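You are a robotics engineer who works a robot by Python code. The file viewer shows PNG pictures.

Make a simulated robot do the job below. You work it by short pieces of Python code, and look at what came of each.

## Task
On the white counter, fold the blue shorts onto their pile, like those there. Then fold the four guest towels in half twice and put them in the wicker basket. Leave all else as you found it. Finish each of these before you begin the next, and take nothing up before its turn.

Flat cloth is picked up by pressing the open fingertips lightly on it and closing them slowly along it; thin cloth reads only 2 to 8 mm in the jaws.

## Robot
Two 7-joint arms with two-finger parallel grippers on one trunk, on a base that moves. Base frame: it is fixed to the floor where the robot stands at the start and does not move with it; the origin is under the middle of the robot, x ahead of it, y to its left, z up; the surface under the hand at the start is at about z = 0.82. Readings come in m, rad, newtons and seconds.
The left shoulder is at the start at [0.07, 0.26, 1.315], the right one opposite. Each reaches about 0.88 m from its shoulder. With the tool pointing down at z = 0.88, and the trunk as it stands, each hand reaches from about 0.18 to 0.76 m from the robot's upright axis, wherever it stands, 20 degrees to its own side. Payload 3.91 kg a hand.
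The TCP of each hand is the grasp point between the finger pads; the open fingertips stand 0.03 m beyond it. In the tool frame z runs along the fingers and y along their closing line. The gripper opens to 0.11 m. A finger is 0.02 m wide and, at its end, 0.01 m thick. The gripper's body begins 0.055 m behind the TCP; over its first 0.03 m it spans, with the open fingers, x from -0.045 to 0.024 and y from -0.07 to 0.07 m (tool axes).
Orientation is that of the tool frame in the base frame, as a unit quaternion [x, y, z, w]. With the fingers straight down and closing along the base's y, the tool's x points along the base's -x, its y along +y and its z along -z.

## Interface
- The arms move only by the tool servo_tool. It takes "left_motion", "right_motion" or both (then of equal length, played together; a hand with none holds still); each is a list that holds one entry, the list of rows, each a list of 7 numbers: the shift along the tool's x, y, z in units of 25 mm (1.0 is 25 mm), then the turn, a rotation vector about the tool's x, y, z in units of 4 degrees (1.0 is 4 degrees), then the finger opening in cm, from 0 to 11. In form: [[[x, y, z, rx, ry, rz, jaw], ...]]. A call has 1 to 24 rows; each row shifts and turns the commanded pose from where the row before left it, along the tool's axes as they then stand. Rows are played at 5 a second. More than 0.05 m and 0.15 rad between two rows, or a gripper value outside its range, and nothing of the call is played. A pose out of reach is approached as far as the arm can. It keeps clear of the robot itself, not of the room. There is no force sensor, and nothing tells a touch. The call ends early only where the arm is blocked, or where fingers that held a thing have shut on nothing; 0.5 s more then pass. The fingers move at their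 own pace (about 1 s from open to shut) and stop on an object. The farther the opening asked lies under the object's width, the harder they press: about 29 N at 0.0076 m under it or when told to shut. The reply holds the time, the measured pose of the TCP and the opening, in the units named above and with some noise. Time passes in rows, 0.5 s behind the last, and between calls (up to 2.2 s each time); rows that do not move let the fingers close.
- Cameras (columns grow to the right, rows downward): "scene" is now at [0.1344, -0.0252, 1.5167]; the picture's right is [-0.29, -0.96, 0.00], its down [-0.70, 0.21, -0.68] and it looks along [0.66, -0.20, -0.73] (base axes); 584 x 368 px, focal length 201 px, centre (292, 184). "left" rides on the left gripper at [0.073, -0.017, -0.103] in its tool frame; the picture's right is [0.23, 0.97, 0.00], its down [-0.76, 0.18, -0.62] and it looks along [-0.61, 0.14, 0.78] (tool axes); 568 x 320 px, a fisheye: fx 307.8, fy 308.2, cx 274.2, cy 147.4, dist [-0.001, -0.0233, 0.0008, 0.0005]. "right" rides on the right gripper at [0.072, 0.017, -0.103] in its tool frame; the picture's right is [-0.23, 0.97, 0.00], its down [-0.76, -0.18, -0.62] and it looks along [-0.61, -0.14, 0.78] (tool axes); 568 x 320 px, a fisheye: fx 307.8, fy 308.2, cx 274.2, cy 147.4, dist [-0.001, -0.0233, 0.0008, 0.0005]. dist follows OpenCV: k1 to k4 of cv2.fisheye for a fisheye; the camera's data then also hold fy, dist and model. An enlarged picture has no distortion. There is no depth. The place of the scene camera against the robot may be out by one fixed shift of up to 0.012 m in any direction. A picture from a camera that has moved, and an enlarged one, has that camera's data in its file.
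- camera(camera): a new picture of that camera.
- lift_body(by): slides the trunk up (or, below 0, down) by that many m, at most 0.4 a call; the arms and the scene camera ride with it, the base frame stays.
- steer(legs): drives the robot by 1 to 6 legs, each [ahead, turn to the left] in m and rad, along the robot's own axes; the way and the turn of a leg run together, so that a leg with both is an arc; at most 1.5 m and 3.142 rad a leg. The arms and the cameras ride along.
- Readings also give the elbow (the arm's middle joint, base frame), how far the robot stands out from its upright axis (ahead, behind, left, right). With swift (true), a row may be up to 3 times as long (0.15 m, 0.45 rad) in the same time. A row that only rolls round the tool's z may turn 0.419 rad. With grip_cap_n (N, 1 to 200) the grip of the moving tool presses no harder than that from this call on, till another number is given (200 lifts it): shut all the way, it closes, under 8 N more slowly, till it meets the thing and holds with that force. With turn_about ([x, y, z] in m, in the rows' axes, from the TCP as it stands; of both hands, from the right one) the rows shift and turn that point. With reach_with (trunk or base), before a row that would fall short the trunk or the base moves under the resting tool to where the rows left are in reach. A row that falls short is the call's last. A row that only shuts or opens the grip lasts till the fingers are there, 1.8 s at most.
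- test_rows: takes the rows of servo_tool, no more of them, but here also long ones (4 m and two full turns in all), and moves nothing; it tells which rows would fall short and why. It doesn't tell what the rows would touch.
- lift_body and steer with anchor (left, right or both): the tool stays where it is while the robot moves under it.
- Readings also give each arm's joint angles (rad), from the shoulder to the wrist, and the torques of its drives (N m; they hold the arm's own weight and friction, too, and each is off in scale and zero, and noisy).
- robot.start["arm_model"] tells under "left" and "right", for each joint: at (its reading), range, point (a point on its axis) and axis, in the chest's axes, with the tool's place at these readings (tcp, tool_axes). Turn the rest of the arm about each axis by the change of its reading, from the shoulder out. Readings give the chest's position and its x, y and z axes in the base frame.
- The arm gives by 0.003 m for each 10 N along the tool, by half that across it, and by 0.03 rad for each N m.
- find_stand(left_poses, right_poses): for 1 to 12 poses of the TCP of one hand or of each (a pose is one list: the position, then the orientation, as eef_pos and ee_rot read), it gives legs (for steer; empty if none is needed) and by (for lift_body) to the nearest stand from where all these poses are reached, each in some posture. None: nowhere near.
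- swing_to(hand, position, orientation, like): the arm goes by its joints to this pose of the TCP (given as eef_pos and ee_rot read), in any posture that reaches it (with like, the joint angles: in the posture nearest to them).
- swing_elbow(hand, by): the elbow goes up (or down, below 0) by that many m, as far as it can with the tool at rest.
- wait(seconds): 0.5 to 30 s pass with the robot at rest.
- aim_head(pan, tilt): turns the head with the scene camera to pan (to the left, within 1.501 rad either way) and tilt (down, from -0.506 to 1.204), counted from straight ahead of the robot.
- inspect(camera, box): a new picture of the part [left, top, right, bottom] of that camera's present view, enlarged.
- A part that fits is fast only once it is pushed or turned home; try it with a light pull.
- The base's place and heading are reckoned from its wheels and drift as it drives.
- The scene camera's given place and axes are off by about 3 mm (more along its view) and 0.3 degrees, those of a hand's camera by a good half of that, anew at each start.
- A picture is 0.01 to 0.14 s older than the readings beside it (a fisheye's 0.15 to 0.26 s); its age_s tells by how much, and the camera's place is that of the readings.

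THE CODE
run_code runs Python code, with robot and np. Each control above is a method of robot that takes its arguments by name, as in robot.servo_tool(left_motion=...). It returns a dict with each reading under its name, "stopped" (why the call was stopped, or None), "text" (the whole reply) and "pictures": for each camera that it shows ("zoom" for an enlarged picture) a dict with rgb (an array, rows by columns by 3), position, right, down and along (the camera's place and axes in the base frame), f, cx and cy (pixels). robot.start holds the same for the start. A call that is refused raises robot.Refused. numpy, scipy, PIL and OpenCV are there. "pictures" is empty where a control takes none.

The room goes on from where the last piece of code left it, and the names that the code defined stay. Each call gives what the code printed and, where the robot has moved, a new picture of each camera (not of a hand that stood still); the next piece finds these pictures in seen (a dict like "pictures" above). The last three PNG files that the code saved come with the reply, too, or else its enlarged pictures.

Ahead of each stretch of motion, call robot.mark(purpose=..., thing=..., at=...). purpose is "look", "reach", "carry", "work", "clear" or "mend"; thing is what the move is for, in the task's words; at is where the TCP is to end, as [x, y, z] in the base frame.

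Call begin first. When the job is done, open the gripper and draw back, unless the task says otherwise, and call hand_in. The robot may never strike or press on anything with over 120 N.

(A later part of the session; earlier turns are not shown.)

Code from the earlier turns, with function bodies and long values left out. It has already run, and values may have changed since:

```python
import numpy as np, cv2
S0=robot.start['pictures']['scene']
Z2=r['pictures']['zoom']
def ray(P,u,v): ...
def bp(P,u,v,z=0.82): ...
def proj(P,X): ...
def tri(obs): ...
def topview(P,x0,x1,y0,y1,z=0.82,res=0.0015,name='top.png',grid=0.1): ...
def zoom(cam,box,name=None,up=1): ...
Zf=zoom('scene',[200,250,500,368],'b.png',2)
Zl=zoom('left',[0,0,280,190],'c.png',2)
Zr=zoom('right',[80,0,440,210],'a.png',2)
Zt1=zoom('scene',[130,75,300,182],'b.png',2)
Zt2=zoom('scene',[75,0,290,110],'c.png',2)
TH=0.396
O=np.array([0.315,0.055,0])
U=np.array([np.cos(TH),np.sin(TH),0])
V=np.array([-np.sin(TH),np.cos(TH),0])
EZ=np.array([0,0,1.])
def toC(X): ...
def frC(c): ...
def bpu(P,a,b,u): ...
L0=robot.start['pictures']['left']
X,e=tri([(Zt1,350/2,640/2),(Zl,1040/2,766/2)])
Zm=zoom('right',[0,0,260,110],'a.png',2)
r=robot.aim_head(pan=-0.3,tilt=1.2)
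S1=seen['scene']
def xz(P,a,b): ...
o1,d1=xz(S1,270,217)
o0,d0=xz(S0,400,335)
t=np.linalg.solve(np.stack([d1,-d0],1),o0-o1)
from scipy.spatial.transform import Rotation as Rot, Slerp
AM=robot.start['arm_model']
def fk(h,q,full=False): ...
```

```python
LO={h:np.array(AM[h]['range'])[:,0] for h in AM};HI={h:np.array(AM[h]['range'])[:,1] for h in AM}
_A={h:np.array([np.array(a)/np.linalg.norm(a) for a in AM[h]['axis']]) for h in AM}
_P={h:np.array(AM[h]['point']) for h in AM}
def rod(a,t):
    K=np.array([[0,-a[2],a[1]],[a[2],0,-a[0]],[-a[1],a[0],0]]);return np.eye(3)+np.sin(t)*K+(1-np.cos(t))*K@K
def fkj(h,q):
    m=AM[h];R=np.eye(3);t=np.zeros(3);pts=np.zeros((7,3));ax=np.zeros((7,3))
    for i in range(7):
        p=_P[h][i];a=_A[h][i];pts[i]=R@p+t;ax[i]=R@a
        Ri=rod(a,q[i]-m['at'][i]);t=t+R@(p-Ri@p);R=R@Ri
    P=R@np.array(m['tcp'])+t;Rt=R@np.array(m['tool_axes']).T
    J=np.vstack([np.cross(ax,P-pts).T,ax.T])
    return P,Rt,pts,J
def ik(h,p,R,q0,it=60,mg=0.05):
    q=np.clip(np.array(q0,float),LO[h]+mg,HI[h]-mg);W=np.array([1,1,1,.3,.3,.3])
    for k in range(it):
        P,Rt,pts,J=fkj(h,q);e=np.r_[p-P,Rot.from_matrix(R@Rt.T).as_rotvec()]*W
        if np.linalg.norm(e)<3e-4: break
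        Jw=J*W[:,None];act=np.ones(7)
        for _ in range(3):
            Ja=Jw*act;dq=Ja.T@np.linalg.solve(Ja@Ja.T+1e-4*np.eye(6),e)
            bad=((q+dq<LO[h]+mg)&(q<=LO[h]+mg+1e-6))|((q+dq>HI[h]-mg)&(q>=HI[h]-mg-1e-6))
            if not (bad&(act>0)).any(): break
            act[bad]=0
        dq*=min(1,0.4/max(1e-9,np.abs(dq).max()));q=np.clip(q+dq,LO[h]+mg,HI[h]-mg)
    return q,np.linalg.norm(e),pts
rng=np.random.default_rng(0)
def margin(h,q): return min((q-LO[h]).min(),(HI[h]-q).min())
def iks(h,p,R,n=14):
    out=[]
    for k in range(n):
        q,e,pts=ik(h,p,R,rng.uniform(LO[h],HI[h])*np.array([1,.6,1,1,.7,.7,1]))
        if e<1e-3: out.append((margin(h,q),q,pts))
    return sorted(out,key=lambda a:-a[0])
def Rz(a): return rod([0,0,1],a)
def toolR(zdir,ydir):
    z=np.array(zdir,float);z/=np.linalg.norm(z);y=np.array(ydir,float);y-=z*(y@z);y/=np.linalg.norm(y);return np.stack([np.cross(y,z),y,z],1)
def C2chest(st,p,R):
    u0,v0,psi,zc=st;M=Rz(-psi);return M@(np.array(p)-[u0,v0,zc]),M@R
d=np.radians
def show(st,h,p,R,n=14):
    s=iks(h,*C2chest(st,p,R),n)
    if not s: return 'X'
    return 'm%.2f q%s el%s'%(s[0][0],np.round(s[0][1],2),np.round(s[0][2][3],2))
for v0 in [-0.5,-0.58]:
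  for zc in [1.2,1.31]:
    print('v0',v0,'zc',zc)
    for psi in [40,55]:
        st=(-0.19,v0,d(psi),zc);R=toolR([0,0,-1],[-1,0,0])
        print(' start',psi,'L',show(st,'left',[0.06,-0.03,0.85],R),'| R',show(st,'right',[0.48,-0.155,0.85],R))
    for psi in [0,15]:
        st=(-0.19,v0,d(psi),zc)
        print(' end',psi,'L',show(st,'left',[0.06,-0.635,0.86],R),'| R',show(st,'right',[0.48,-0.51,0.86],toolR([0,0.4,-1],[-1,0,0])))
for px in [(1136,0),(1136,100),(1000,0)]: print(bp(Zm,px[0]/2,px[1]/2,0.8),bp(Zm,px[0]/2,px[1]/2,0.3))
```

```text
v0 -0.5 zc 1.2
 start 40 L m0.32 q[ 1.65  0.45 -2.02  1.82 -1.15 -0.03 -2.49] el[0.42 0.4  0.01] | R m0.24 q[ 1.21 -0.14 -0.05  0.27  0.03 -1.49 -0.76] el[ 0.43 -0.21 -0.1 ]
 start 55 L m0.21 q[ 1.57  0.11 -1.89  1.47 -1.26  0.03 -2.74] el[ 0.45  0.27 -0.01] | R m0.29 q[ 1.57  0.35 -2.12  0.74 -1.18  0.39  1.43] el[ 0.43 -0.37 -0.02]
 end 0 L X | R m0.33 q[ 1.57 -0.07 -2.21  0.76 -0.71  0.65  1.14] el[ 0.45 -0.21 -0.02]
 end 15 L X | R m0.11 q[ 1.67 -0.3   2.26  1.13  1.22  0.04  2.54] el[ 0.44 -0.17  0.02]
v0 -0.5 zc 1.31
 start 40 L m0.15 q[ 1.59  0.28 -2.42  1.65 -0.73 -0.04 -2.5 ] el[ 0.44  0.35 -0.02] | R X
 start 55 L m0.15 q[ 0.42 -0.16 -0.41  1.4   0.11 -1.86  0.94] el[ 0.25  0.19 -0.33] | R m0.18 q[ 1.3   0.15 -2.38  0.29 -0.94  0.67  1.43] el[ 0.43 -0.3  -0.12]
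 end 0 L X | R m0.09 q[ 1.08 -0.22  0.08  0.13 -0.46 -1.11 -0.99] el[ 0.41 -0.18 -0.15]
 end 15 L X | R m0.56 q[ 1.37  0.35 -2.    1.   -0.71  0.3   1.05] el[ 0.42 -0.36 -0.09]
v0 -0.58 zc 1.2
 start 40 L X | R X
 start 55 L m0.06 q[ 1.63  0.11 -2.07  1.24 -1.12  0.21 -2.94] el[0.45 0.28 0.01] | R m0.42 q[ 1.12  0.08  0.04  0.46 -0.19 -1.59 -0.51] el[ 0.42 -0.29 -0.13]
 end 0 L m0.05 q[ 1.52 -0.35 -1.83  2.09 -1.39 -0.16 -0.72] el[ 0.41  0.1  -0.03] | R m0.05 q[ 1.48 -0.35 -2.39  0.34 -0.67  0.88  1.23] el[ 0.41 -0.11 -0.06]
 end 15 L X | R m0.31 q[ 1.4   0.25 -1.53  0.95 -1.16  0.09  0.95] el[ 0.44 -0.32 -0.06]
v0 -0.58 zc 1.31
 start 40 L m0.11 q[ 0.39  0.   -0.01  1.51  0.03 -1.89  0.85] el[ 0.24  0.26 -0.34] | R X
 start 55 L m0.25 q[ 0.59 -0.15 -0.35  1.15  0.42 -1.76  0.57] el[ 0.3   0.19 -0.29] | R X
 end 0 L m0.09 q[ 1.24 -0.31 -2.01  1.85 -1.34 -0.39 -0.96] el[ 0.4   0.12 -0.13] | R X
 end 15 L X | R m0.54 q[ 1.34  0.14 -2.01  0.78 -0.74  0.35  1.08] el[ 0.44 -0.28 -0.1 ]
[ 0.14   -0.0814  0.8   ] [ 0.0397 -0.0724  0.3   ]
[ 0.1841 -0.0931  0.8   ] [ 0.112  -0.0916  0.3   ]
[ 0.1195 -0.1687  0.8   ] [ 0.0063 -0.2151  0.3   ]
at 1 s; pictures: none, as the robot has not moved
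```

```python
import time
def bestm(st,h,p,R,n=6):
    s=iks(h,*C2chest(st,p,R),n);return s[0][0] if s else -1
t0=time.time()
for v0 in [-0.55,-0.6,-0.65]:
    print('v0',v0)
    for zc in [1.1,1.2]:
        print('  start zc',zc,[(psi,[round(bestm((-0.19,v0,d(psi),zc),'left',[0.065,-0.03,0.85],toolR([0,0,-1],[s,0,0])),2) for s in (-1,1)],round(bestm((-0.19,v0,d(psi),zc),'right',[0.475,-0.155,0.85],toolR([0,0,-1],[-1,0,0])),2)) for psi in [50,58,66]])
    for zc in [1.2,1.28]:
        print('  end zc',zc,[(psi,round(bestm((-0.19,v0,d(psi),zc),'left',[0.065,-0.635,0.86],toolR([0,0,-1],[-1,0,0])),2),round(bestm((-0.19,v0,d(psi),zc),'right',[0.475,-0.51,0.86],toolR([0,0.5,-1],[-1,0,0])),2)) for psi in [-12,-4,4,12]])
print(time.time()-t0)
```

```text
v0 -0.55
  start zc 1.1 [(50, [np.float64(0.05), -1], -1), (58, [-1, np.float64(0.06)], -1), (66, [-1, np.float64(0.05)], np.float64(0.05))]
  start zc 1.2 [(50, [np.float64(0.19), np.float64(0.07)], np.float64(0.37)), (58, [np.float64(0.05), np.float64(0.16)], np.float64(0.27)), (66, [np.float64(0.05), np.float64(0.09)], np.float64(0.14))]
  end zc 1.2 [(-12, np.float64(0.05), -1), (-4, np.float64(0.05), np.float64(0.05)), (4, -1, np.float64(0.41)), (12, -1, np.float64(0.56))]
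  end zc 1.28 [(-12, -1, -1), (-4, np.float64(0.05), -1), (4, -1, np.float64(0.22)), (12, -1, np.float64(0.63))]
v0 -0.6
  start zc 1.1 [(50, [np.float64(0.2), np.float64(0.05)], -1), (58, [-1, np.float64(0.3)], np.float64(0.13)), (66, [np.float64(0.05), np.float64(0.15)], np.float64(0.11))]
  start zc 1.2 [(50, [np.float64(0.05), np.float64(0.06)], -1), (58, [np.float64(0.05), np.float64(0.23)], np.float64(0.4)), (66, [np.float64(0.05), np.float64(0.08)], -1)]
  end zc 1.2 [(-12, np.float64(0.09), -1), (-4, np.float64(0.07), -1), (4, np.float64(0.05), np.float64(0.27)), (12, -1, np.float64(0.21))]
  end zc 1.28 [(-12, -1, -1), (-4, np.float64(0.1), -1), (4, np.float64(0.07), np.float64(0.1)), (12, -1, np.float64(0.47))]
v0 -0.65
  start zc 1.1 [(50, [np.float64(0.05), np.float64(0.15)], -1), (58, [np.float64(0.05), np.float64(0.05)], -1), (66, [-1, -1], np.float64(0.26))]
  start zc 1.2 [(50, [-1, np.float64(0.2)], -1), (58, [np.float64(0.12), np.float64(0.21)], -1), (66, [np.float64(0.1), -1], np.float64(0.33))]
  end zc 1.2 [(-12, -1, -1), (-4, np.float64(0.08), -1), (4, np.float64(0.05), np.float64(0.05)), (12, np.float64(0.05), np.float64(0.22))]
  end zc 1.28 [(-12, np.float64(0.05), -1), (-4, np.float64(0.12), -1), (4, np.float64(0.05), -1), (12, -1, np.float64(0.3))]
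6.707467555999756
at 1 s; pictures: none, as the robot has not moved
```

```python
def ikm(h,p,R,q0,it=40):
    # IK with joint-limit centring in the null space
    q,e,pts=ik(h,p,R,q0,mg=0.02)
    if e>1e-3: return q,e,pts
    for k in range(it):
        P,Rt,pts,J=fkj(h,q);n=np.linalg.svd(J)[2][-1]
        g=1/(q-LO[h]+0.02)**2-1/(HI[h]-q+0.02)**2
        s=n@g
        q2,e2,p2=ik(h,p,R,q+n*np.sign(s)*0.08*(0.93**k),mg=0.02)
        c=lambda q:(1/(q-LO[h]+0.02)+1/(HI[h]-q+0.02)).sum()
        if e2<1e-3 and c(q2)<c(q): q,e,pts=q2,e2,p2
    return q,e,fkj(h,q)[2]
QUP={'left':np.array([1.6,0.3,-2.0,1.6,-1.1,0,-1.5]),'right':np.array([1.5,0.3,-2.0,0.9,-1.0,0.3,1.2])}
def showm(st,h,p,R,q0=None):
    q,e,pts=ikm(h,*C2chest(st,p,R),QUP[h] if q0 is None else q0,it=20)
    return 'X%.3f'%e if e>1e-3 else 'm%.2f %s el%s'%(margin(h,q),np.round(q,2),np.round(pts[3],2))
for v0,psi,zc in [(-0.58,0,1.22),(-0.58,0,1.3),(-0.58,8,1.22),(-0.62,5,1.22),(-0.62,5,1.3)]:
    st=(-0.19,v0,d(psi),zc);print(v0,psi,zc)
    for zd in [(0,0,-1),(-0.25,0,-1),(0.25,0,-1),(0,-0.25,-1),(-0.25,-0.25,-1)]:
        print('   L',zd,showm(st,'left',[0.065,-0.635,0.86],toolR(zd,[-1,0,0])))
    print('   R',showm(st,'right',[0.475,-0.51,0.86],toolR([0.3,0.4,-1],[-1,0,0])))
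for v0,psi,zc in [(-0.58,55,1.22),(-0.62,60,1.22),(-0.62,55,1.22)]:
    st=(-0.19,v0,d(psi),zc);print(v0,psi,zc)
    print('   L',showm(st,'left',[0.065,-0.03,0.85],toolR((0,0,-1),[-1,0,0])))
    for t in [0,0.2]: print('   R',showm(st,'right',[0.475,-0.155,0.85],toolR([0,t,-1],[-1,0,0])))
```

```text
-0.58 0 1.22
   L (0, 0, -1) m0.05 [ 1.51 -0.35 -1.9   2.05 -1.32 -0.19 -0.76] el[ 0.41  0.1  -0.03]
   L (-0.25, 0, -1) m0.16 [ 1.51 -0.24 -1.9   1.95 -1.16  0.03 -0.98] el[ 0.43  0.14 -0.03]
   L (0.25, 0, -1) X0.030
   L (0, -0.25, -1) m0.19 [ 1.5  -0.21 -1.95  2.19 -1.13 -0.44 -0.82] el[ 0.43  0.15 -0.04]
   L (-0.25, -0.25, -1) m0.32 [ 1.46 -0.09 -1.9   2.08 -1.01 -0.17 -1.08] el[ 0.44  0.2  -0.05]
   R m0.30 [ 1.39 -0.1  -1.7   0.82 -0.9  -0.05  0.95] el[ 0.44 -0.19 -0.07]
-0.58 0 1.3
   L (0, 0, -1) m0.08 [ 1.29 -0.32 -2.02  1.87 -1.3  -0.36 -0.94] el[ 0.4   0.11 -0.11]
   L (-0.25, 0, -1) m0.17 [ 1.3  -0.23 -1.98  1.77 -1.18 -0.11 -1.15] el[ 0.41  0.15 -0.11]
   L (0.25, 0, -1) X0.019
   L (0, -0.25, -1) m0.25 [ 1.25 -0.15 -2.02  2.01 -1.11 -0.58 -1.08] el[ 0.42  0.18 -0.13]
   L (-0.25, -0.25, -1) m0.34 [ 1.24 -0.06 -1.96  1.91 -1.   -0.28 -1.31] el[ 0.42  0.21 -0.13]
   R m0.20 [ 1.26 -0.2  -1.84  0.55 -0.75  0.07  0.87] el[ 0.41 -0.15 -0.12]
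-0.58 8 1.22
   L (0, 0, -1) X0.008
   L (-0.25, 0, -1) m0.06 [ 1.44 -0.34 -1.83  1.82 -1.28  0.05 -1.13] el[ 0.41  0.11 -0.05]
   L (0.25, 0, -1) X0.043
   L (0, -0.25, -1) m0.13 [ 1.44 -0.27 -1.88  2.09 -1.18 -0.38 -0.99] el[ 0.42  0.13 -0.05]
   L (-0.25, -0.25, -1) m0.21 [ 1.44 -0.19 -1.87  1.97 -1.04 -0.1  -1.21] el[ 0.43  0.16 -0.06]
   R m0.55 [ 1.4   0.15 -1.69  1.11 -0.9  -0.16  1.1 ] el[ 0.44 -0.29 -0.07]
-0.62 5 1.22
   L (0, 0, -1) m0.08 [ 1.53 -0.32 -1.93  2.11 -1.29 -0.21 -0.82] el[ 0.42  0.11 -0.03]
   L (-0.25, 0, -1) m0.18 [ 1.54 -0.23 -1.94  2.   -1.13  0.03 -1.03] el[ 0.43  0.15 -0.02]
   L (0.25, 0, -1) X0.023
   L (0, -0.25, -1) m0.23 [ 1.51 -0.17 -1.97  2.24 -1.09 -0.44 -0.92] el[ 0.44  0.17 -0.03]
   L (-0.25, -0.25, -1) m0.34 [ 1.48 -0.06 -1.93  2.12 -0.98 -0.15 -1.17] el[ 0.44  0.21 -0.04]
   R m0.34 [ 1.38 -0.06 -1.68  0.86 -0.91 -0.11  1.01] el[ 0.44 -0.21 -0.07]
-0.62 5 1.3
   L (0, 0, -1) m0.10 [ 1.31 -0.3  -2.05  1.93 -1.28 -0.37 -0.99] el[ 0.41  0.12 -0.1 ]
   L (-0.25, 0, -1) m0.19 [ 1.32 -0.21 -2.01  1.82 -1.16 -0.11 -1.21] el[ 0.42  0.15 -0.1 ]
   L (0.25, 0, -1) X0.012
   L (0, -0.25, -1) m0.30 [ 1.26 -0.11 -2.03  2.06 -1.08 -0.58 -1.18] el[ 0.42  0.19 -0.13]
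   L (-0.25, -0.25, -1) m0.37 [ 1.26 -0.03 -1.98  1.94 -1.   -0.26 -1.39] el[ 0.43  0.22 -0.13]
   R m0.25 [ 1.22 -0.15 -1.63  0.57 -0.81 -0.1   0.77] el[ 0.42 -0.17 -0.13]
-0.58 55 1.22
   L m0.20 [ 1.69  0.03 -2.34  1.25 -0.86  0.34 -2.8 ] el[0.45 0.25 0.02]
   R X0.031
   R m0.31 [ 1.49  0.2  -2.26  0.49 -0.88  0.58  1.54] el[ 0.44 -0.31 -0.05]
-0.62 60 1.22
   L m0.08 [ 1.65 -0.14 -2.48  0.94 -0.79  0.57 -2.91] el[0.44 0.19 0.01]
   R X0.040
   R m0.18 [ 1.46  0.2  -2.39  0.37 -0.8   0.72  1.63] el[ 0.44 -0.32 -0.06]
-0.62 55 1.22
   L m0.13 [ 1.68  0.01 -2.43  1.1  -0.81  0.45 -2.88] el[0.45 0.24 0.02]
   R X0.065
   R X0.019
at 1 s; pictures: none, as the robot has not moved
```

```python
ST=None
def upd(r):
    global ST
    ST=r;return r
def base(r=None):
    r=r or ST;x,y,h=r['robot x, y, heading'];c=toC([x,y,0]);return c[0],c[1],h-TH
def wrap(a): return (a+np.pi)%(2*np.pi)-np.pi
upd(r)
u0,v0,p0=base();tu,tv,tp=-0.187,-0.555,d(57)
a=np.arctan2(tv-v0,tu-u0);L=np.hypot(tv-v0,tu-u0)
legs=[[0,wrap(a-p0)],[L,0],[0,wrap(tp-a)]];print(legs)
robot.mark(purpose='reach',thing='blue shorts',at=list(frC([0.065,-0.03,0.85])))
robot.aim_head(pan=-0.55,tilt=0.8)
r=upd(robot.steer(legs=[[float(x) for x in l] for l in legs]));print(r['text']);print(base())
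```

```text
[[0, np.float64(-0.9719666255499799)], [np.float64(0.6376606295275672), 0], [0, np.float64(2.365804299186747)]]
time_s: 14.4
left_eef_pos: [0.2088, -0.0051, 1.468]
left_ee_rot: [-0.641, 0.768, 0.0, -0.001]
left_opening: 0.11
left_joint angles: [2.782, 0.124, -2.529, 1.372, -1.463, 1.269, 2.238]
left_joint torques: [12.84, -0.64, 3.68, -4.5, -0.09, 0.02, -0.1]
left_elbow: [0.106, -0.238, 1.659]
right_eef_pos: [0.5275, -0.1691, 1.4835]
right_ee_rot: [-0.641, 0.767, 0.001, 0.0]
right_opening: 0.11
right_joint angles: [2.892, 0.143, -2.075, 1.625, -1.395, 1.279, 2.801]
right_joint torques: [8.07, 2.4, 1.31, -7.74, 0.01, -0.02, 0.1]
right_elbow: [0.665, -0.389, 1.678]
trunk travel left (down, up): [-0.825, 0.115]
robot x, y, heading: [0.3544, -0.5114, 1.393]
stands out: [0.53, 0.28, 0.36, 0.36]
chest position: [0.3512, -0.5124, 1.3145]
chest axes: [[0.1783, 0.984, -0.0002], [-0.984, 0.1783, 0.0005], [0.0005, 0.0001, 1.0]]
head pan, tilt: [-0.548, 0.799]
(np.float64(-0.18212714931748053), np.float64(-0.5377648384577484), 0.997)
at 14 s; pictures: scene, right, left
```

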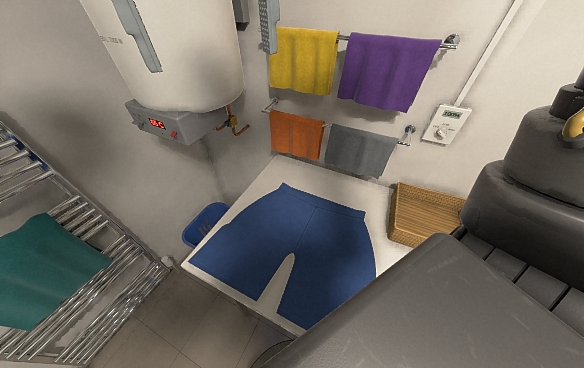

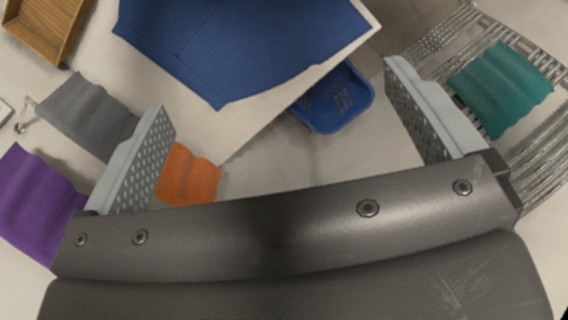

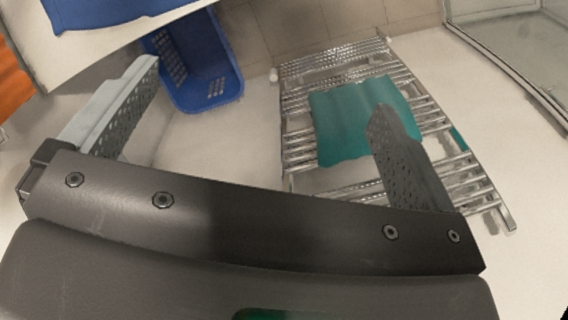

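```python
A1=zoom('scene',[170,140,400,330],'a.png',2)
A2=zoom('right',[90,0,400,180],'b.png',2)
A3=zoom('scene',[250,15,470,185],'c.png',2)
```

```text
at 14 s; pictures: a.png, b.png, c.png
```

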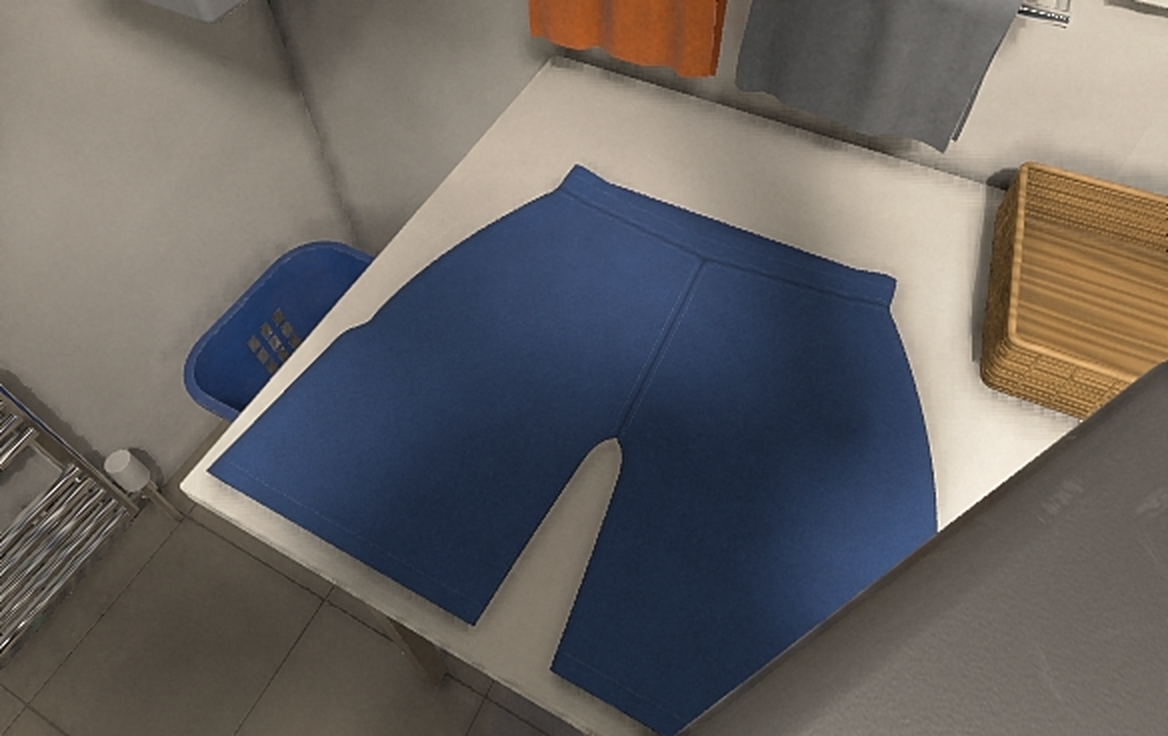

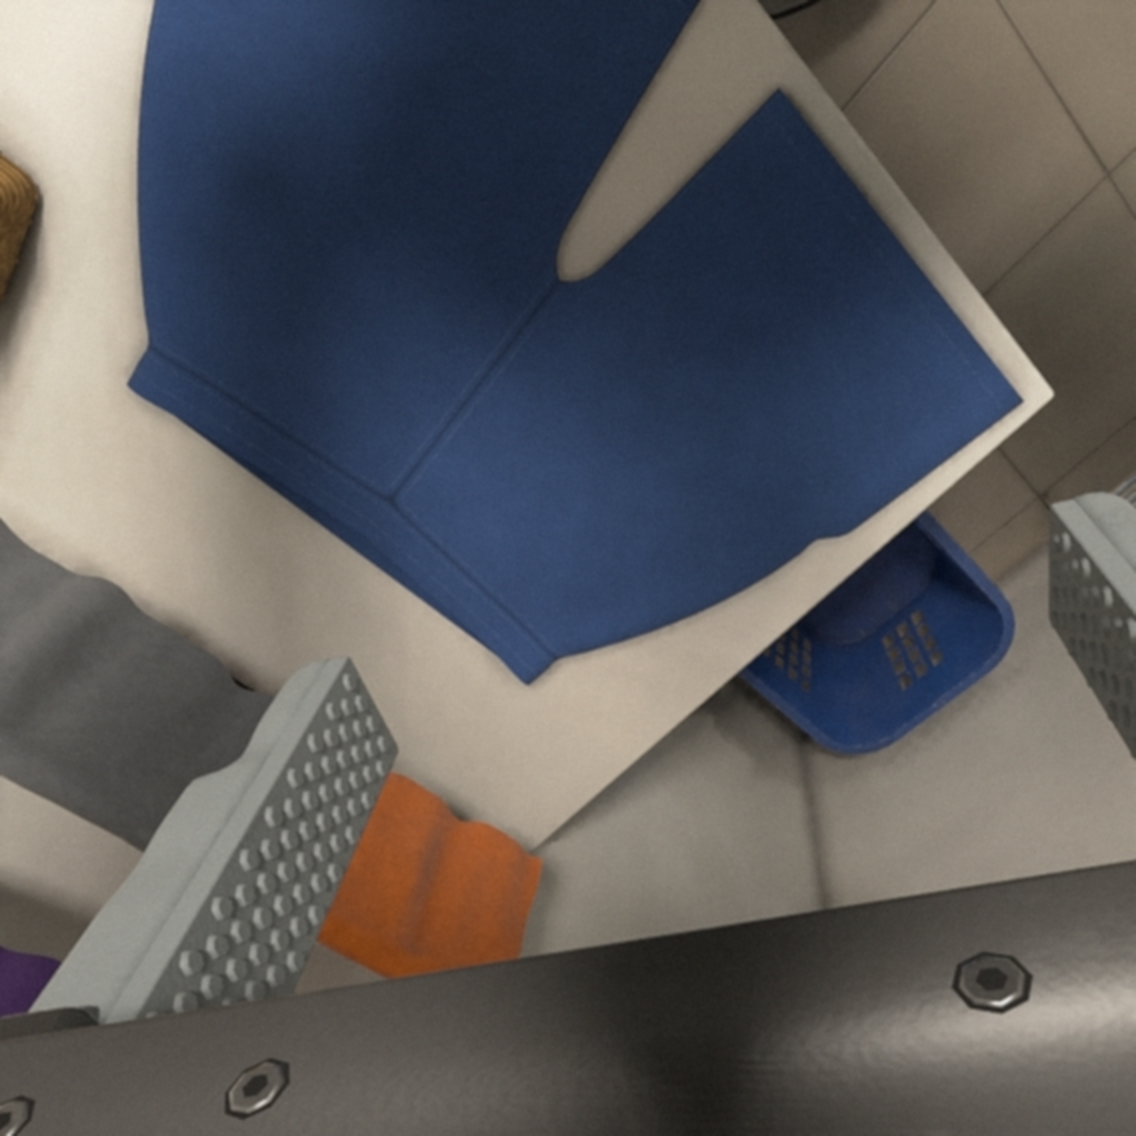

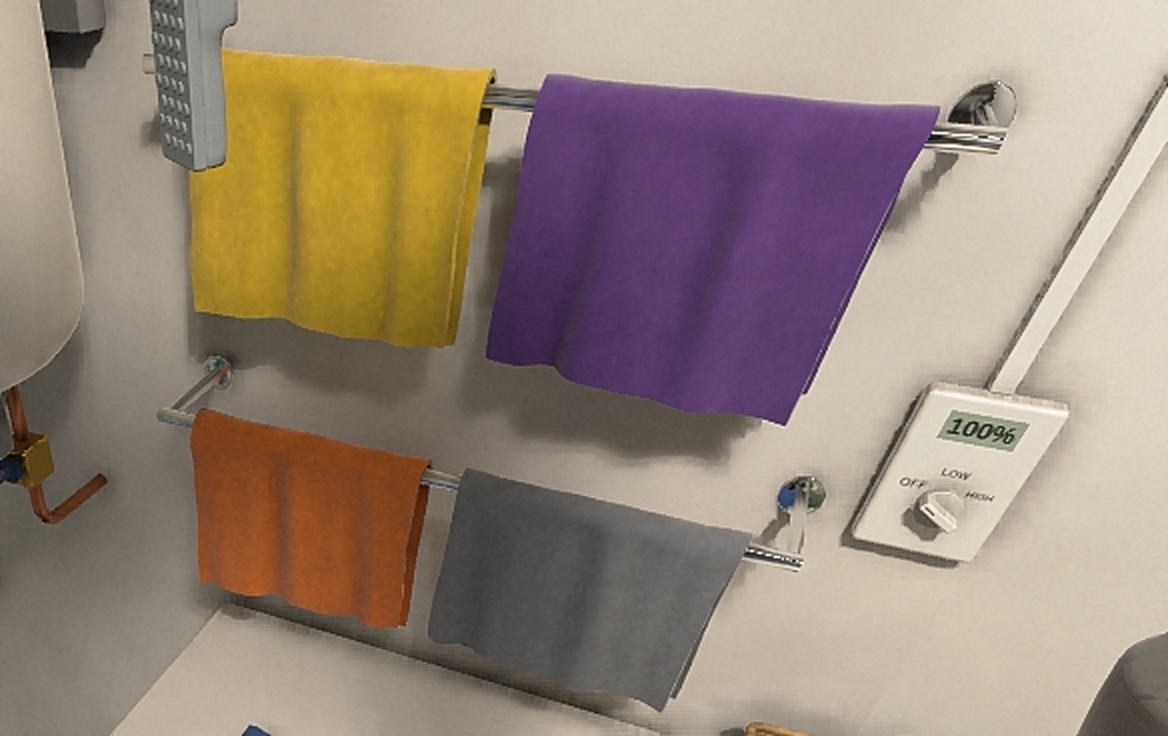

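```python
pts=dict(FL=((181,486),(1053,394)),ll=((206,471),(1022,401)),lli=((474,626),(779,88)),cr=((617,437),(558,280)),wl=((576,164),(529,685)),wr=((896,277),(128,383)),wc=((702,260),(395,498)))
for n,(a,b) in pts.items():
    X,e=tri([(A1,a[0]/2,a[1]/2),(A2,b[0]/2,b[1]/2)]);print(n,toC(X),e,toC(bp(A1,a[0]/2,a[1]/2,0.824)),toC(bp(A2,b[0]/2,b[1]/2,0.824)))
print(toC(bp(A1,552/2,57/2)),toC(bp(A2,529/2,851/2)))
print('old', toC(bp(Zr,640/2,770/2,0.824)),toC(bp(Zr,743/2,669/2,0.824)),toC(bp(Zr,830/2,83/2,0.82)))
```

```text
FL [0.0111 0.0049 0.8299] [array([ 1.5, -0.3]), array([1.6, 0. ])] [0.0103 0.0108 0.824 ] [0.0125 0.0058 0.824 ]
ll [ 0.0303 -0.0106  0.8374] [array([ 2.2, -0.5]), array([2.3, 0. ])] [0.03  0.001 0.824] [ 0.0325 -0.0074  0.824 ]
lli [ 0.0295 -0.2894  0.8338] [array([ 1.8, -0.6]), array([2.2, 0. ])] [ 0.0291 -0.2849  0.824 ] [ 0.0312 -0.2908  0.824 ]
cr [ 0.2159 -0.3243  0.8365] [array([ 1.3, -0.4]), array([1.8, 0.1])] [ 0.2196 -0.32    0.824 ] [ 0.2203 -0.3259  0.824 ]
wl [ 0.4961 -0.136   0.8533] [array([ 0.5, -0.1]), array([0.8, 0. ])] [ 0.5203 -0.1209  0.824 ] [ 0.5146 -0.1288  0.824 ]
wr [ 0.4877 -0.5148  0.8597] [array([ 0.5, -0.1]), array([0.8, 0.1])] [ 0.5175 -0.5171  0.824 ] [ 0.5097 -0.5243  0.824 ]
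wc [ 0.432  -0.3228  0.8461] [array([ 0.7, -0.2]), array([1.1, 0.1])] [ 0.4475 -0.3171  0.824 ] [ 0.4444 -0.3236  0.824 ]
[0.7027 0.0132 0.82  ] [0.6927 0.0058 0.82  ]
old [ 0.5087 -0.5321  0.824 ] [ 0.446  -0.3339  0.824 ] [0.0092 0.0021 0.82  ]
at 14 s; pictures: none, as the robot has not moved
```

```python
CMD={};JAW={'left':11.0,'right':11.0}
def meas(h,r=None):
    r=r or ST;return np.array(r[h+'_eef_pos'],float),Rot.from_quat(r[h+'_ee_rot']).as_matrix()
def MC(): return np.stack([U,V,EZ],1)
def measC(h):
    p,R=meas(h);return toC(p),MC().T@R
def sync(*hs):
    for h in hs or ('left','right'): CMD[h]=meas(h)
def cmdC(h): return toC(CMD[h][0]),MC().T@CMD[h][1]
def rows_of(h,path,start=None):
    p,R=start or CMD[h];rows=[]
    for pc,Rc,j in path:
        p2=frC(pc);R2=MC()@Rc
        rows.append([float(x) for x in np.r_[R.T@(p2-p)/0.025,Rot.from_matrix(R.T@R2).as_rotvec()/d(4),j]]);p,R=p2,R2
    return rows,(p,R)
def ease(t,a=0.25):
    # trapezoid speed profile
    t=np.clip(t,0,1);vm=1/(1-a)
    return np.where(t<a,vm*t*t/(2*a),np.where(t>1-a,1-vm*(1-t)**2/(2*a),vm*(t-a/2)))
def seg(a,b,n,e=True,via=None):
    out=[];rv=Rot.from_matrix(a[1].T@b[1]).as_rotvec()
    for i in range(1,n+1):
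        s=float(ease(i/n)) if e else i/n
        pa,pb=np.array(a[0],float),np.array(b[0],float)
        p=pa+(pb-pa)*s if via is None else (1-s)**2*pa+2*s*(1-s)*np.array(via)+s*s*pb
        out.append((p,a[1]@Rot.from_rotvec(rv*s).as_matrix(),a[2]+(b[2]-a[2])*s))
    return out
def cur(h): return (*cmdC(h),JAW[h])
def report(full=False):
    for h in ('left','right'):
        p,R=measC(h);pc,Rc=cmdC(h)
        print(h,'C',p,'err mm',np.round((p-pc)*1000,1),'rot',round(np.degrees(Rot.from_matrix(Rc.T@R).magnitude()),1),'open',ST[h+'_opening'],'q',np.round(ST[h+'_joint angles'],2),'el',np.round(toC(ST[h+'_elbow']),2))
        if full: print('    tq',ST[h+'_joint torques'])
    print('t',ST['time_s'],'chest z',ST['chest position'][2],'stopped',ST['stopped'])
def test(left=None,right=None):
    kw={}
    for h,pth in (('left',left),('right',right)):
        if pth: kw[h+'_motion']=[rows_of(h,pth)[0]]
    r=robot.test_rows(**kw);print(r['text']);return r
def go(left=None,right=None,quiet=False,**opt):
    P={h:p for h,p in (('left',left),('right',right)) if p}
    n=max(len(p) for p in P.values())
    for h in P: P[h]=list(P[h])+[P[h][-1]]*(n-len(P[h]))
    for h in P:
        rr=np.array(rows_of(h,P[h])[0])
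        if not opt.get('swift'):
            assert np.linalg.norm(rr[:,:3],axis=1).max()*0.025<0.0499,('step',h,np.linalg.norm(rr[:,:3],axis=1).max()*0.025)
            assert np.linalg.norm(rr[:,3:6],axis=1).max()*d(4)<0.1499,('turn',h,np.linalg.norm(rr[:,3:6],axis=1).max()*d(4))
    for i in range(0,n,24):
        kw={};ends={}
        for h in P: rows,ends[h]=rows_of(h,P[h][i:i+24]);kw[h+'_motion']=[rows]
        r=upd(robot.servo_tool(**kw,**opt))
        for h in P: CMD[h]=ends[h];JAW[h]=P[h][i:i+24][-1][2]
        if r['stopped']:
            print('STOPPED',r['text']);sync(*P.keys());break
    if not quiet: report()
    return r
def mark(purpose,thing,c): robot.mark(purpose=purpose,thing=thing,at=[float(x) for x in frC(c)])
r=upd(robot.lift_body(by=-0.095));sync();report()
RL0=toolR([0,0,-1],[1,0,0]);RR0=toolR([0,0.12,-1],[-1,0,0])
pl=seg(cur('left'),([0.068,-0.022,0.94],RL0,5.0),24);pr=seg(cur('right'),([0.478,-0.156,0.94],RR0,5.0),24)
print(np.degrees(Rot.from_matrix(cur('left')[1].T@RL0).as_rotvec()))
test(pl,pr)
```

```text
left C [-0.1215 -0.0154  1.3739] err mm [0. 0. 0.] rot 0.0 open 0.11 q [ 2.78  0.12 -2.53  1.37 -1.46  1.27  2.24] el [-0.31 -0.19  1.56]
right C [ 0.1086 -0.2897  1.3891] err mm [0. 0. 0.] rot 0.0 open 0.11 q [ 2.89  0.14 -2.07  1.62 -1.4   1.28  2.8 ] el [ 0.15 -0.54  1.58]
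t 16.1 chest z 1.2194 stopped None
[  0.     0.   147.01]
every row is in reach
at 16 s; pictures: scene, right, left
```

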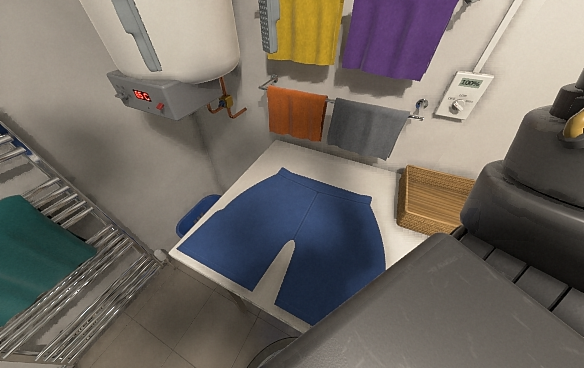

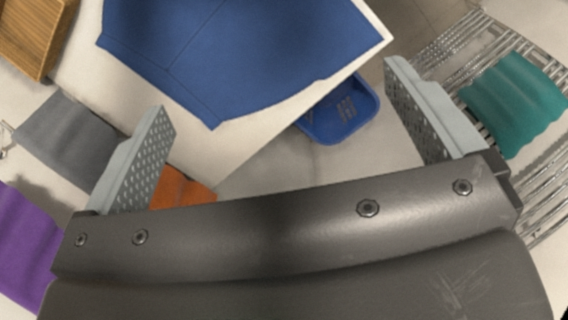

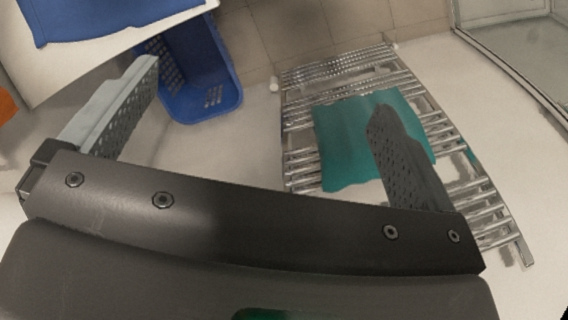

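```python
mark('reach','blue shorts',[0.068,-0.022,0.85])
go(pl,pr);report(True)
H1={k:ST['pictures'][k] for k in ST['pictures']}
```

```text
left C [ 0.0683 -0.0212  0.9386] err mm [ 0.3  0.8 -1.4] rot 0.3 open 0.0521 q [ 1.87  0.01 -2.24  1.42 -0.95  0.39  0.44] el [-0.15 -0.04  1.31]
right C [ 0.478  -0.1545  0.9385] err mm [-0.   1.5 -1.5] rot 0.4 open 0.0521 q [ 1.75  0.44 -2.21  0.96 -1.05  0.45  1.61] el [ 0.38 -0.4   1.26]
t 21.5 chest z 1.2197 stopped None
left C [ 0.0683 -0.0212  0.9386] err mm [ 0.3  0.8 -1.4] rot 0.3 open 0.0521 q [ 1.87  0.01 -2.24  1.42 -0.95  0.39  0.44] el [-0.15 -0.04  1.31]
    tq [20.32, 0.71, 9.38, -2.25, -0.07, -0.01, -0.03]
right C [ 0.478  -0.1545  0.9385] err mm [-0.   1.5 -1.5] rot 0.4 open 0.0521 q [ 1.75  0.44 -2.21  0.96 -1.05  0.45  1.61] el [ 0.38 -0.4   1.26]
    tq [20.7, -1.04, 3.16, -4.44, 0.2, 0.04, 0.06]
t 21.5 chest z 1.2197 stopped None
at 22 s; pictures: scene, right, left
```

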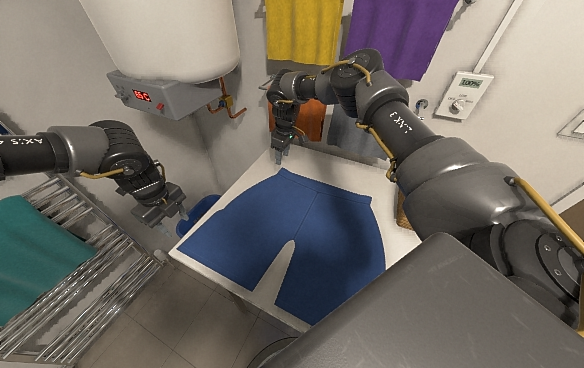

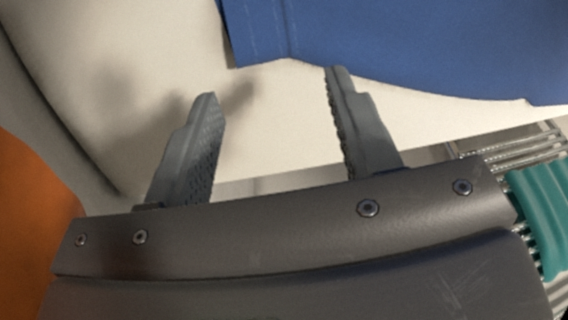

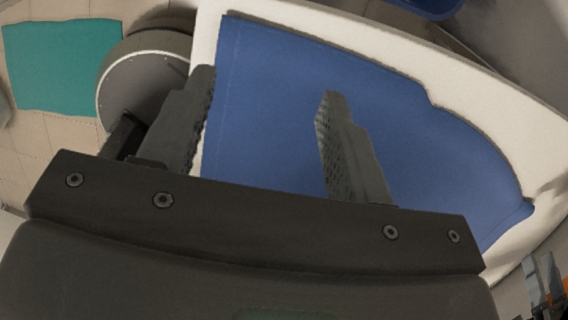

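```python
B1=zoom('left',[160,0,360,140],'a.png',2)
B2=zoom('right',[170,0,370,140],'b.png',2)
B3=zoom('scene',[130,130,330,270],'c.png',2)
```

```text
at 22 s; pictures: a.png, b.png, c.png
```

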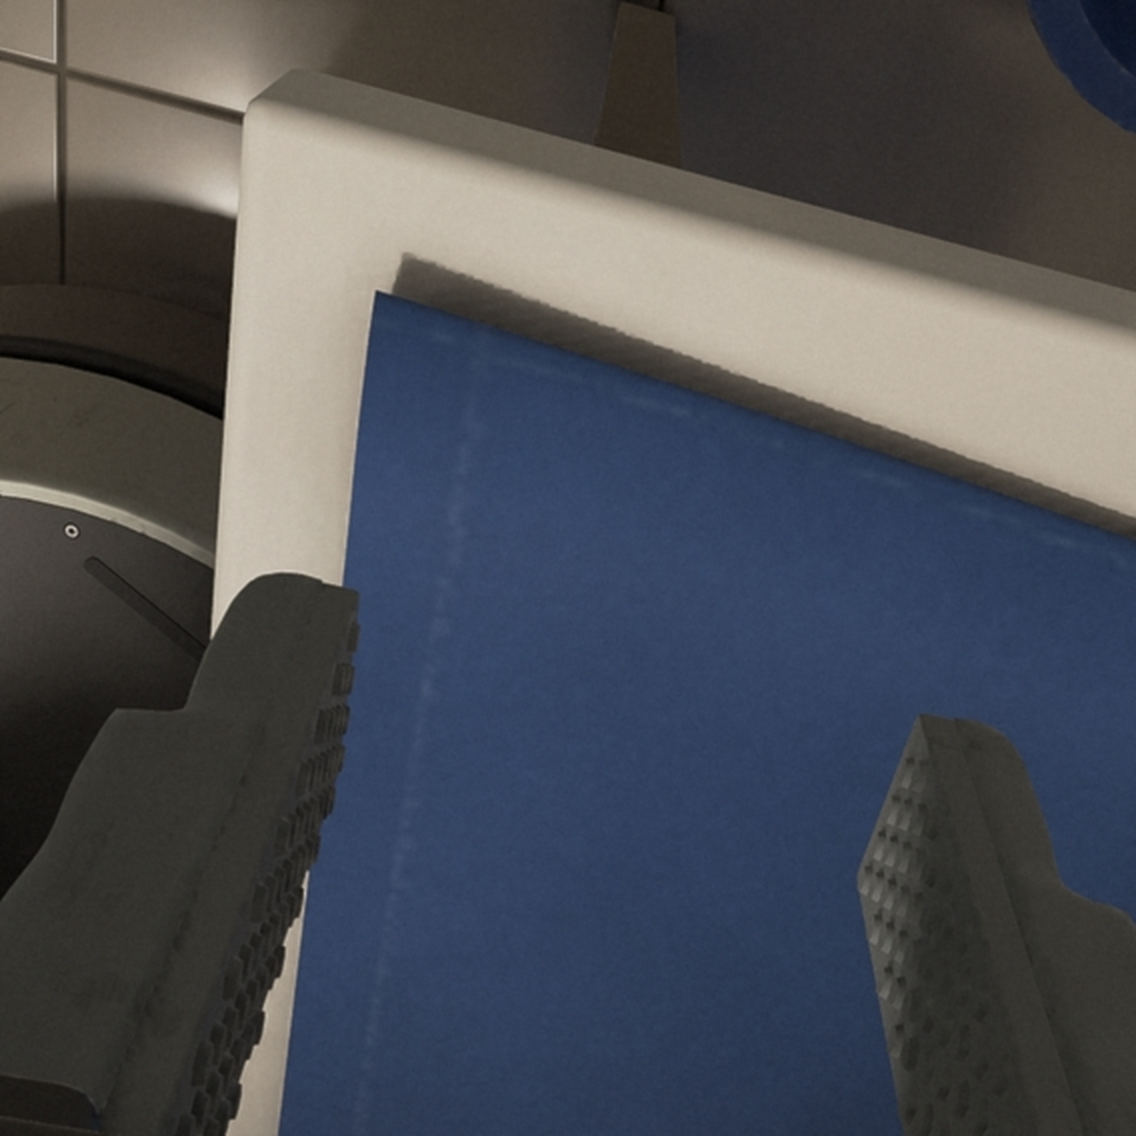

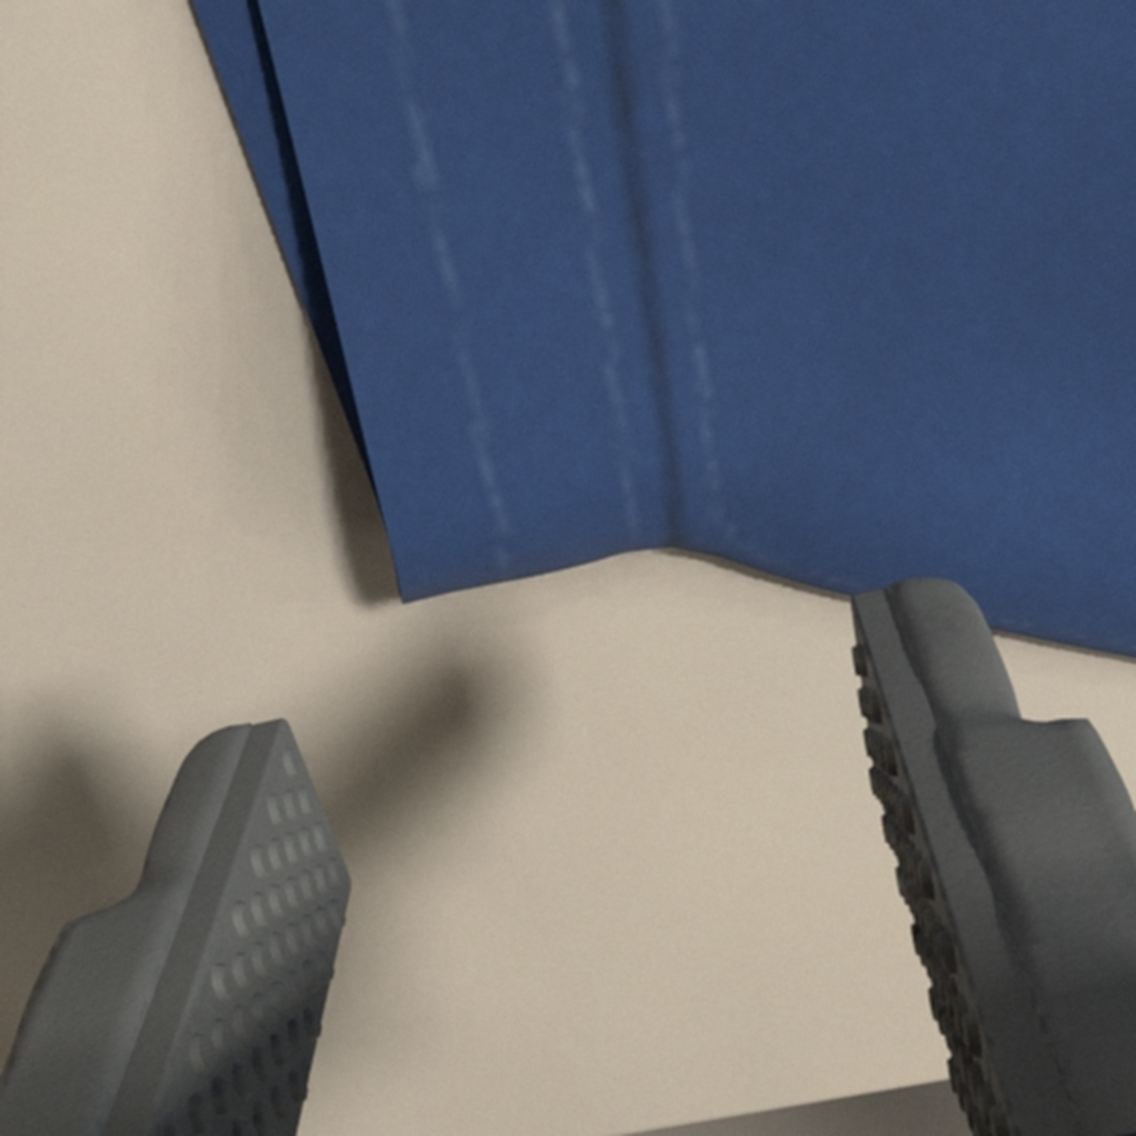

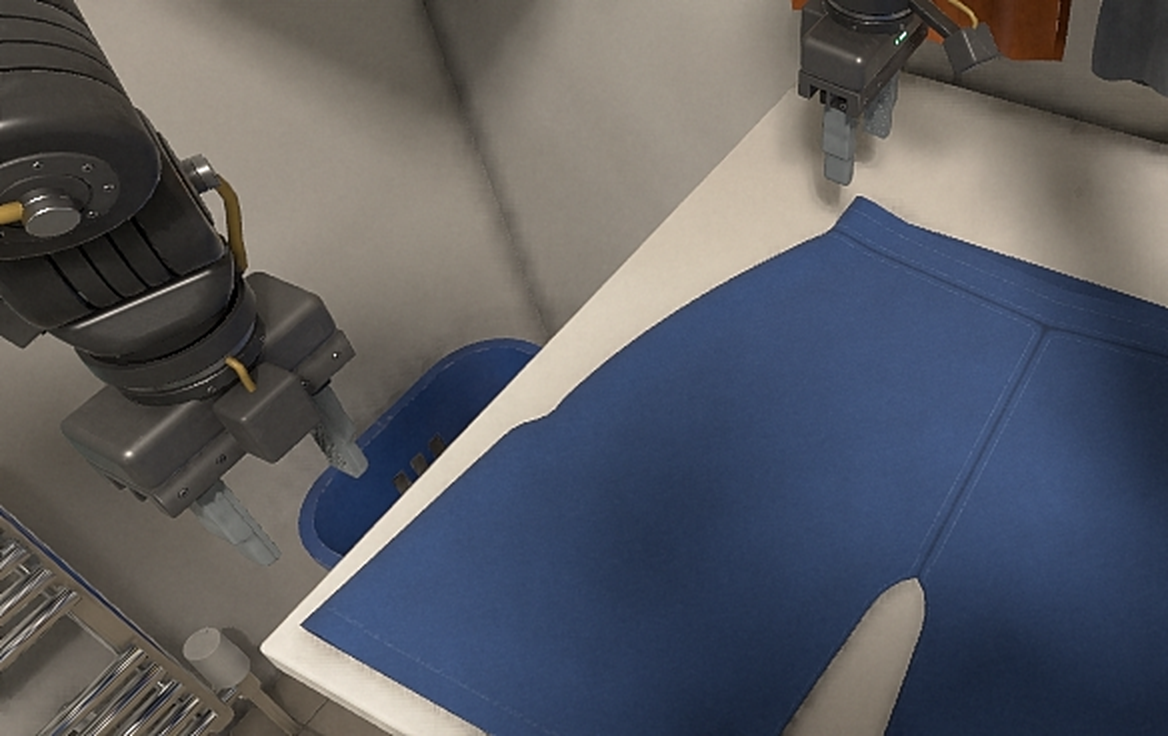

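```python
for n,ob in dict(ll=[(B1,376,291),(B3,302,625),(A2,1022,401)],wl=[(B2,402,602),(B3,860,196),(A2,529,685)],FL=[(B1,250,110),(B3,261,648),(A2,1053,394)],wb=[(B2,670,547),(B3,835,231),(A2,555,660)]).items():
    ob=[(P,a/2,b/2) for P,a,b in ob]
    print(n,toC(tri(ob[:2])[0]),tri(ob[:2])[1],toC(tri([ob[0],ob[2]])[0]),tri([ob[0],ob[2]])[1],toC(bp(*ob[0],0.826)))
print([toC(bp(B1,a/2,b/2,0.826)) for a,b in [(700,392),(1130,540)]],[toC(bp(B2,a/2,b/2,0.826)) for a,b in [(850,597),(1130,658)]])
print(toC(bp(B1,403/2,253/2,0.82)))
```

```text
ll [ 0.0284 -0.006   0.8333] [array([2.1, 1.2]), array([-0.5,  0.3])] [ 0.0298 -0.008   0.8263] [array([10.5,  3.6]), array([ 1.6, -1.1])] [ 0.027  -0.0078  0.826 ]
wl [ 0.5092 -0.1303  0.8366] [array([1.7, 6.8]), array([0.9, 0.7])] [ 0.5096 -0.1309  0.8329] [array([ 0.4, -1.5]), array([0.1, 0.3])] [ 0.5116 -0.1267  0.826 ]
FL [0.0094 0.0094 0.8264] [array([-0.8, -0.5]), array([ 0.2, -0.1])] [0.0104 0.0079 0.8206] [array([7.7, 3.5]), array([ 1.2, -0.6])] [0.0096 0.0093 0.826 ]
wb [ 0.4709 -0.1258  0.8276] [array([0.6, 3.4]), array([0.5, 0.3])] [ 0.4705 -0.13    0.8327] [array([ 0.2, -1.2]), array([0.1, 0.2])] [ 0.471 -0.126  0.826]
[array([ 0.0713, -0.0105,  0.826 ]), array([ 0.1366, -0.0164,  0.826 ])] [array([ 0.4462, -0.1116,  0.826 ]), array([ 0.4048, -0.0905,  0.826 ])]
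[ 0.0292 -0.004   0.82  ]
at 22 s; pictures: none, as the robot has not moved
```

```python
def Fz(h,tq0):
    q=np.array(ST[h+'_joint angles']);J=fkj(h,q)[3];dt=np.array(ST[h+'_joint torques'])-tq0
    return -np.linalg.lstsq(J[:3].T,dt,rcond=None)[0]
def to(h,p=None,R=None,j=None,n=5,dp=None,e=True,via=None,start=None):
    a=start or cur(h);pp=np.array(a[0] if p is None else p,float)+(0 if dp is None else np.array(dp))
    return seg(a,(pp,a[1] if R is None else R,a[2] if j is None else j),n,e,via)
go(to('left',[0.068,-0.025,0.864],n=8),to('right',[0.472,-0.147,0.864],n=8))
TQ={h:np.array(ST[h+'_joint torques']) for h in CMD}
for z in [0.857,0.853]:
    go(to('left',[0.068,-0.025,z],n=2),to('right',[0.472,-0.147,z+0.001],n=2));print([Fz(h,TQ[h]) for h in CMD])
```

```text
left C [ 0.0677 -0.0237  0.8623] err mm [-0.3  1.3 -1.7] rot 0.3 open 0.0521 q [ 1.68  0.01 -2.18  1.32 -1.    0.25  0.36] el [-0.14 -0.03  1.24]
right C [ 0.4717 -0.1458  0.8626] err mm [-0.3  1.2 -1.4] rot 0.3 open 0.0521 q [ 1.59  0.38 -2.21  0.84 -0.96  0.42  1.6 ] el [ 0.37 -0.38  1.21]
t 23.6 chest z 1.2194 stopped None
left C [ 0.0677 -0.0246  0.8554] err mm [-0.3  0.4 -1.6] rot 0.3 open 0.049 q [ 1.66  0.01 -2.19  1.31 -0.99  0.24  0.35] el [-0.14 -0.03  1.24]
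right C [ 0.4714 -0.146   0.8565] err mm [-0.6  1.  -1.5] rot 0.4 open 0.049 q [ 1.58  0.38 -2.21  0.83 -0.95  0.41  1.6 ] el [ 0.36 -0.38  1.2 ]
t 24.7 chest z 1.2195 stopped None
[array([ 1.0089, -1.3195, -1.4848]), array([-1.0787,  0.2186,  0.5275])]
left C [ 0.0677 -0.0244  0.8531] err mm [-0.3  0.6  0.1] rot 0.3 open 0.049 q [ 1.66  0.   -2.19  1.3  -0.99  0.24  0.35] el [-0.14 -0.03  1.24]
right C [ 0.4717 -0.1459  0.8543] err mm [-0.3  1.1  0.3] rot 0.4 open 0.049 q [ 1.57  0.37 -2.21  0.82 -0.95  0.42  1.6 ] el [ 0.36 -0.38  1.2 ]
t 25.5 chest z 1.2196 stopped None
[array([ 0.0317, -0.2088,  3.4059]), array([-1.6098,  0.0225,  4.5297])]
at 25 s; pictures: scene, right, left
```

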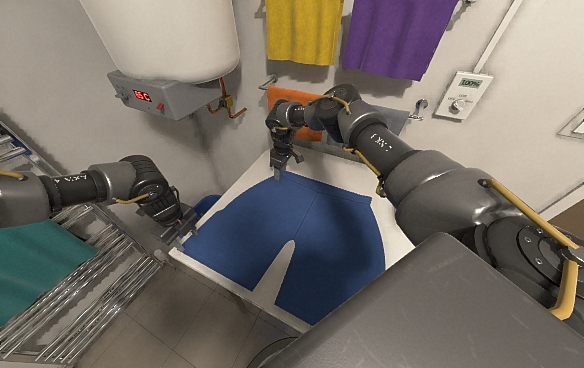

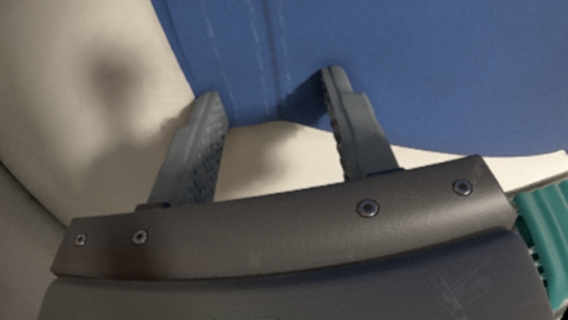

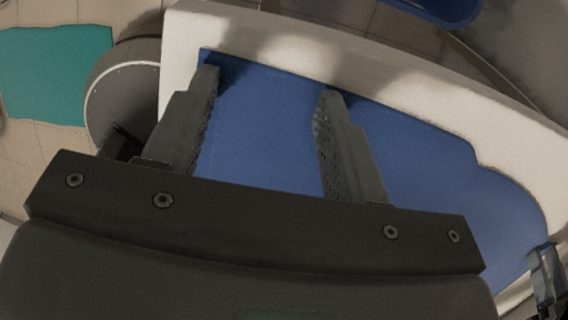

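```python
def pinch(h,dp=(0,0,0),n=8,jend=1.4,hold=4):
    a=cur(h);s=seg(a,(a[0]+np.array(dp),a[1],jend),n,e=False)
    return s+[(s[-1][0],s[-1][1],0.0)]*hold
go(pinch('left',(0.012,0,0)),pinch('right',(-0.012,0,0)))
print([Fz(h,TQ[h]) for h in CMD])
```

```text
left C [ 0.0796 -0.0248  0.8533] err mm [-0.4  0.2  0.3] rot 0.3 open 0.0034 q [ 1.65 -0.02 -2.19  1.25 -0.99  0.26  0.33] el [-0.13 -0.04  1.23]
right C [ 0.4596 -0.1464  0.8544] err mm [-0.4  0.6  0.4] rot 0.4 open 0.0106 q [ 1.58  0.39 -2.18  0.88 -0.96  0.37  1.63] el [ 0.37 -0.38  1.2 ]
t 28.9 chest z 1.2195 stopped None
[array([ 0.0897, -3.4168,  2.494 ]), array([-0.7977, -0.3501,  4.1514])]
at 29 s; pictures: scene, right, left
```

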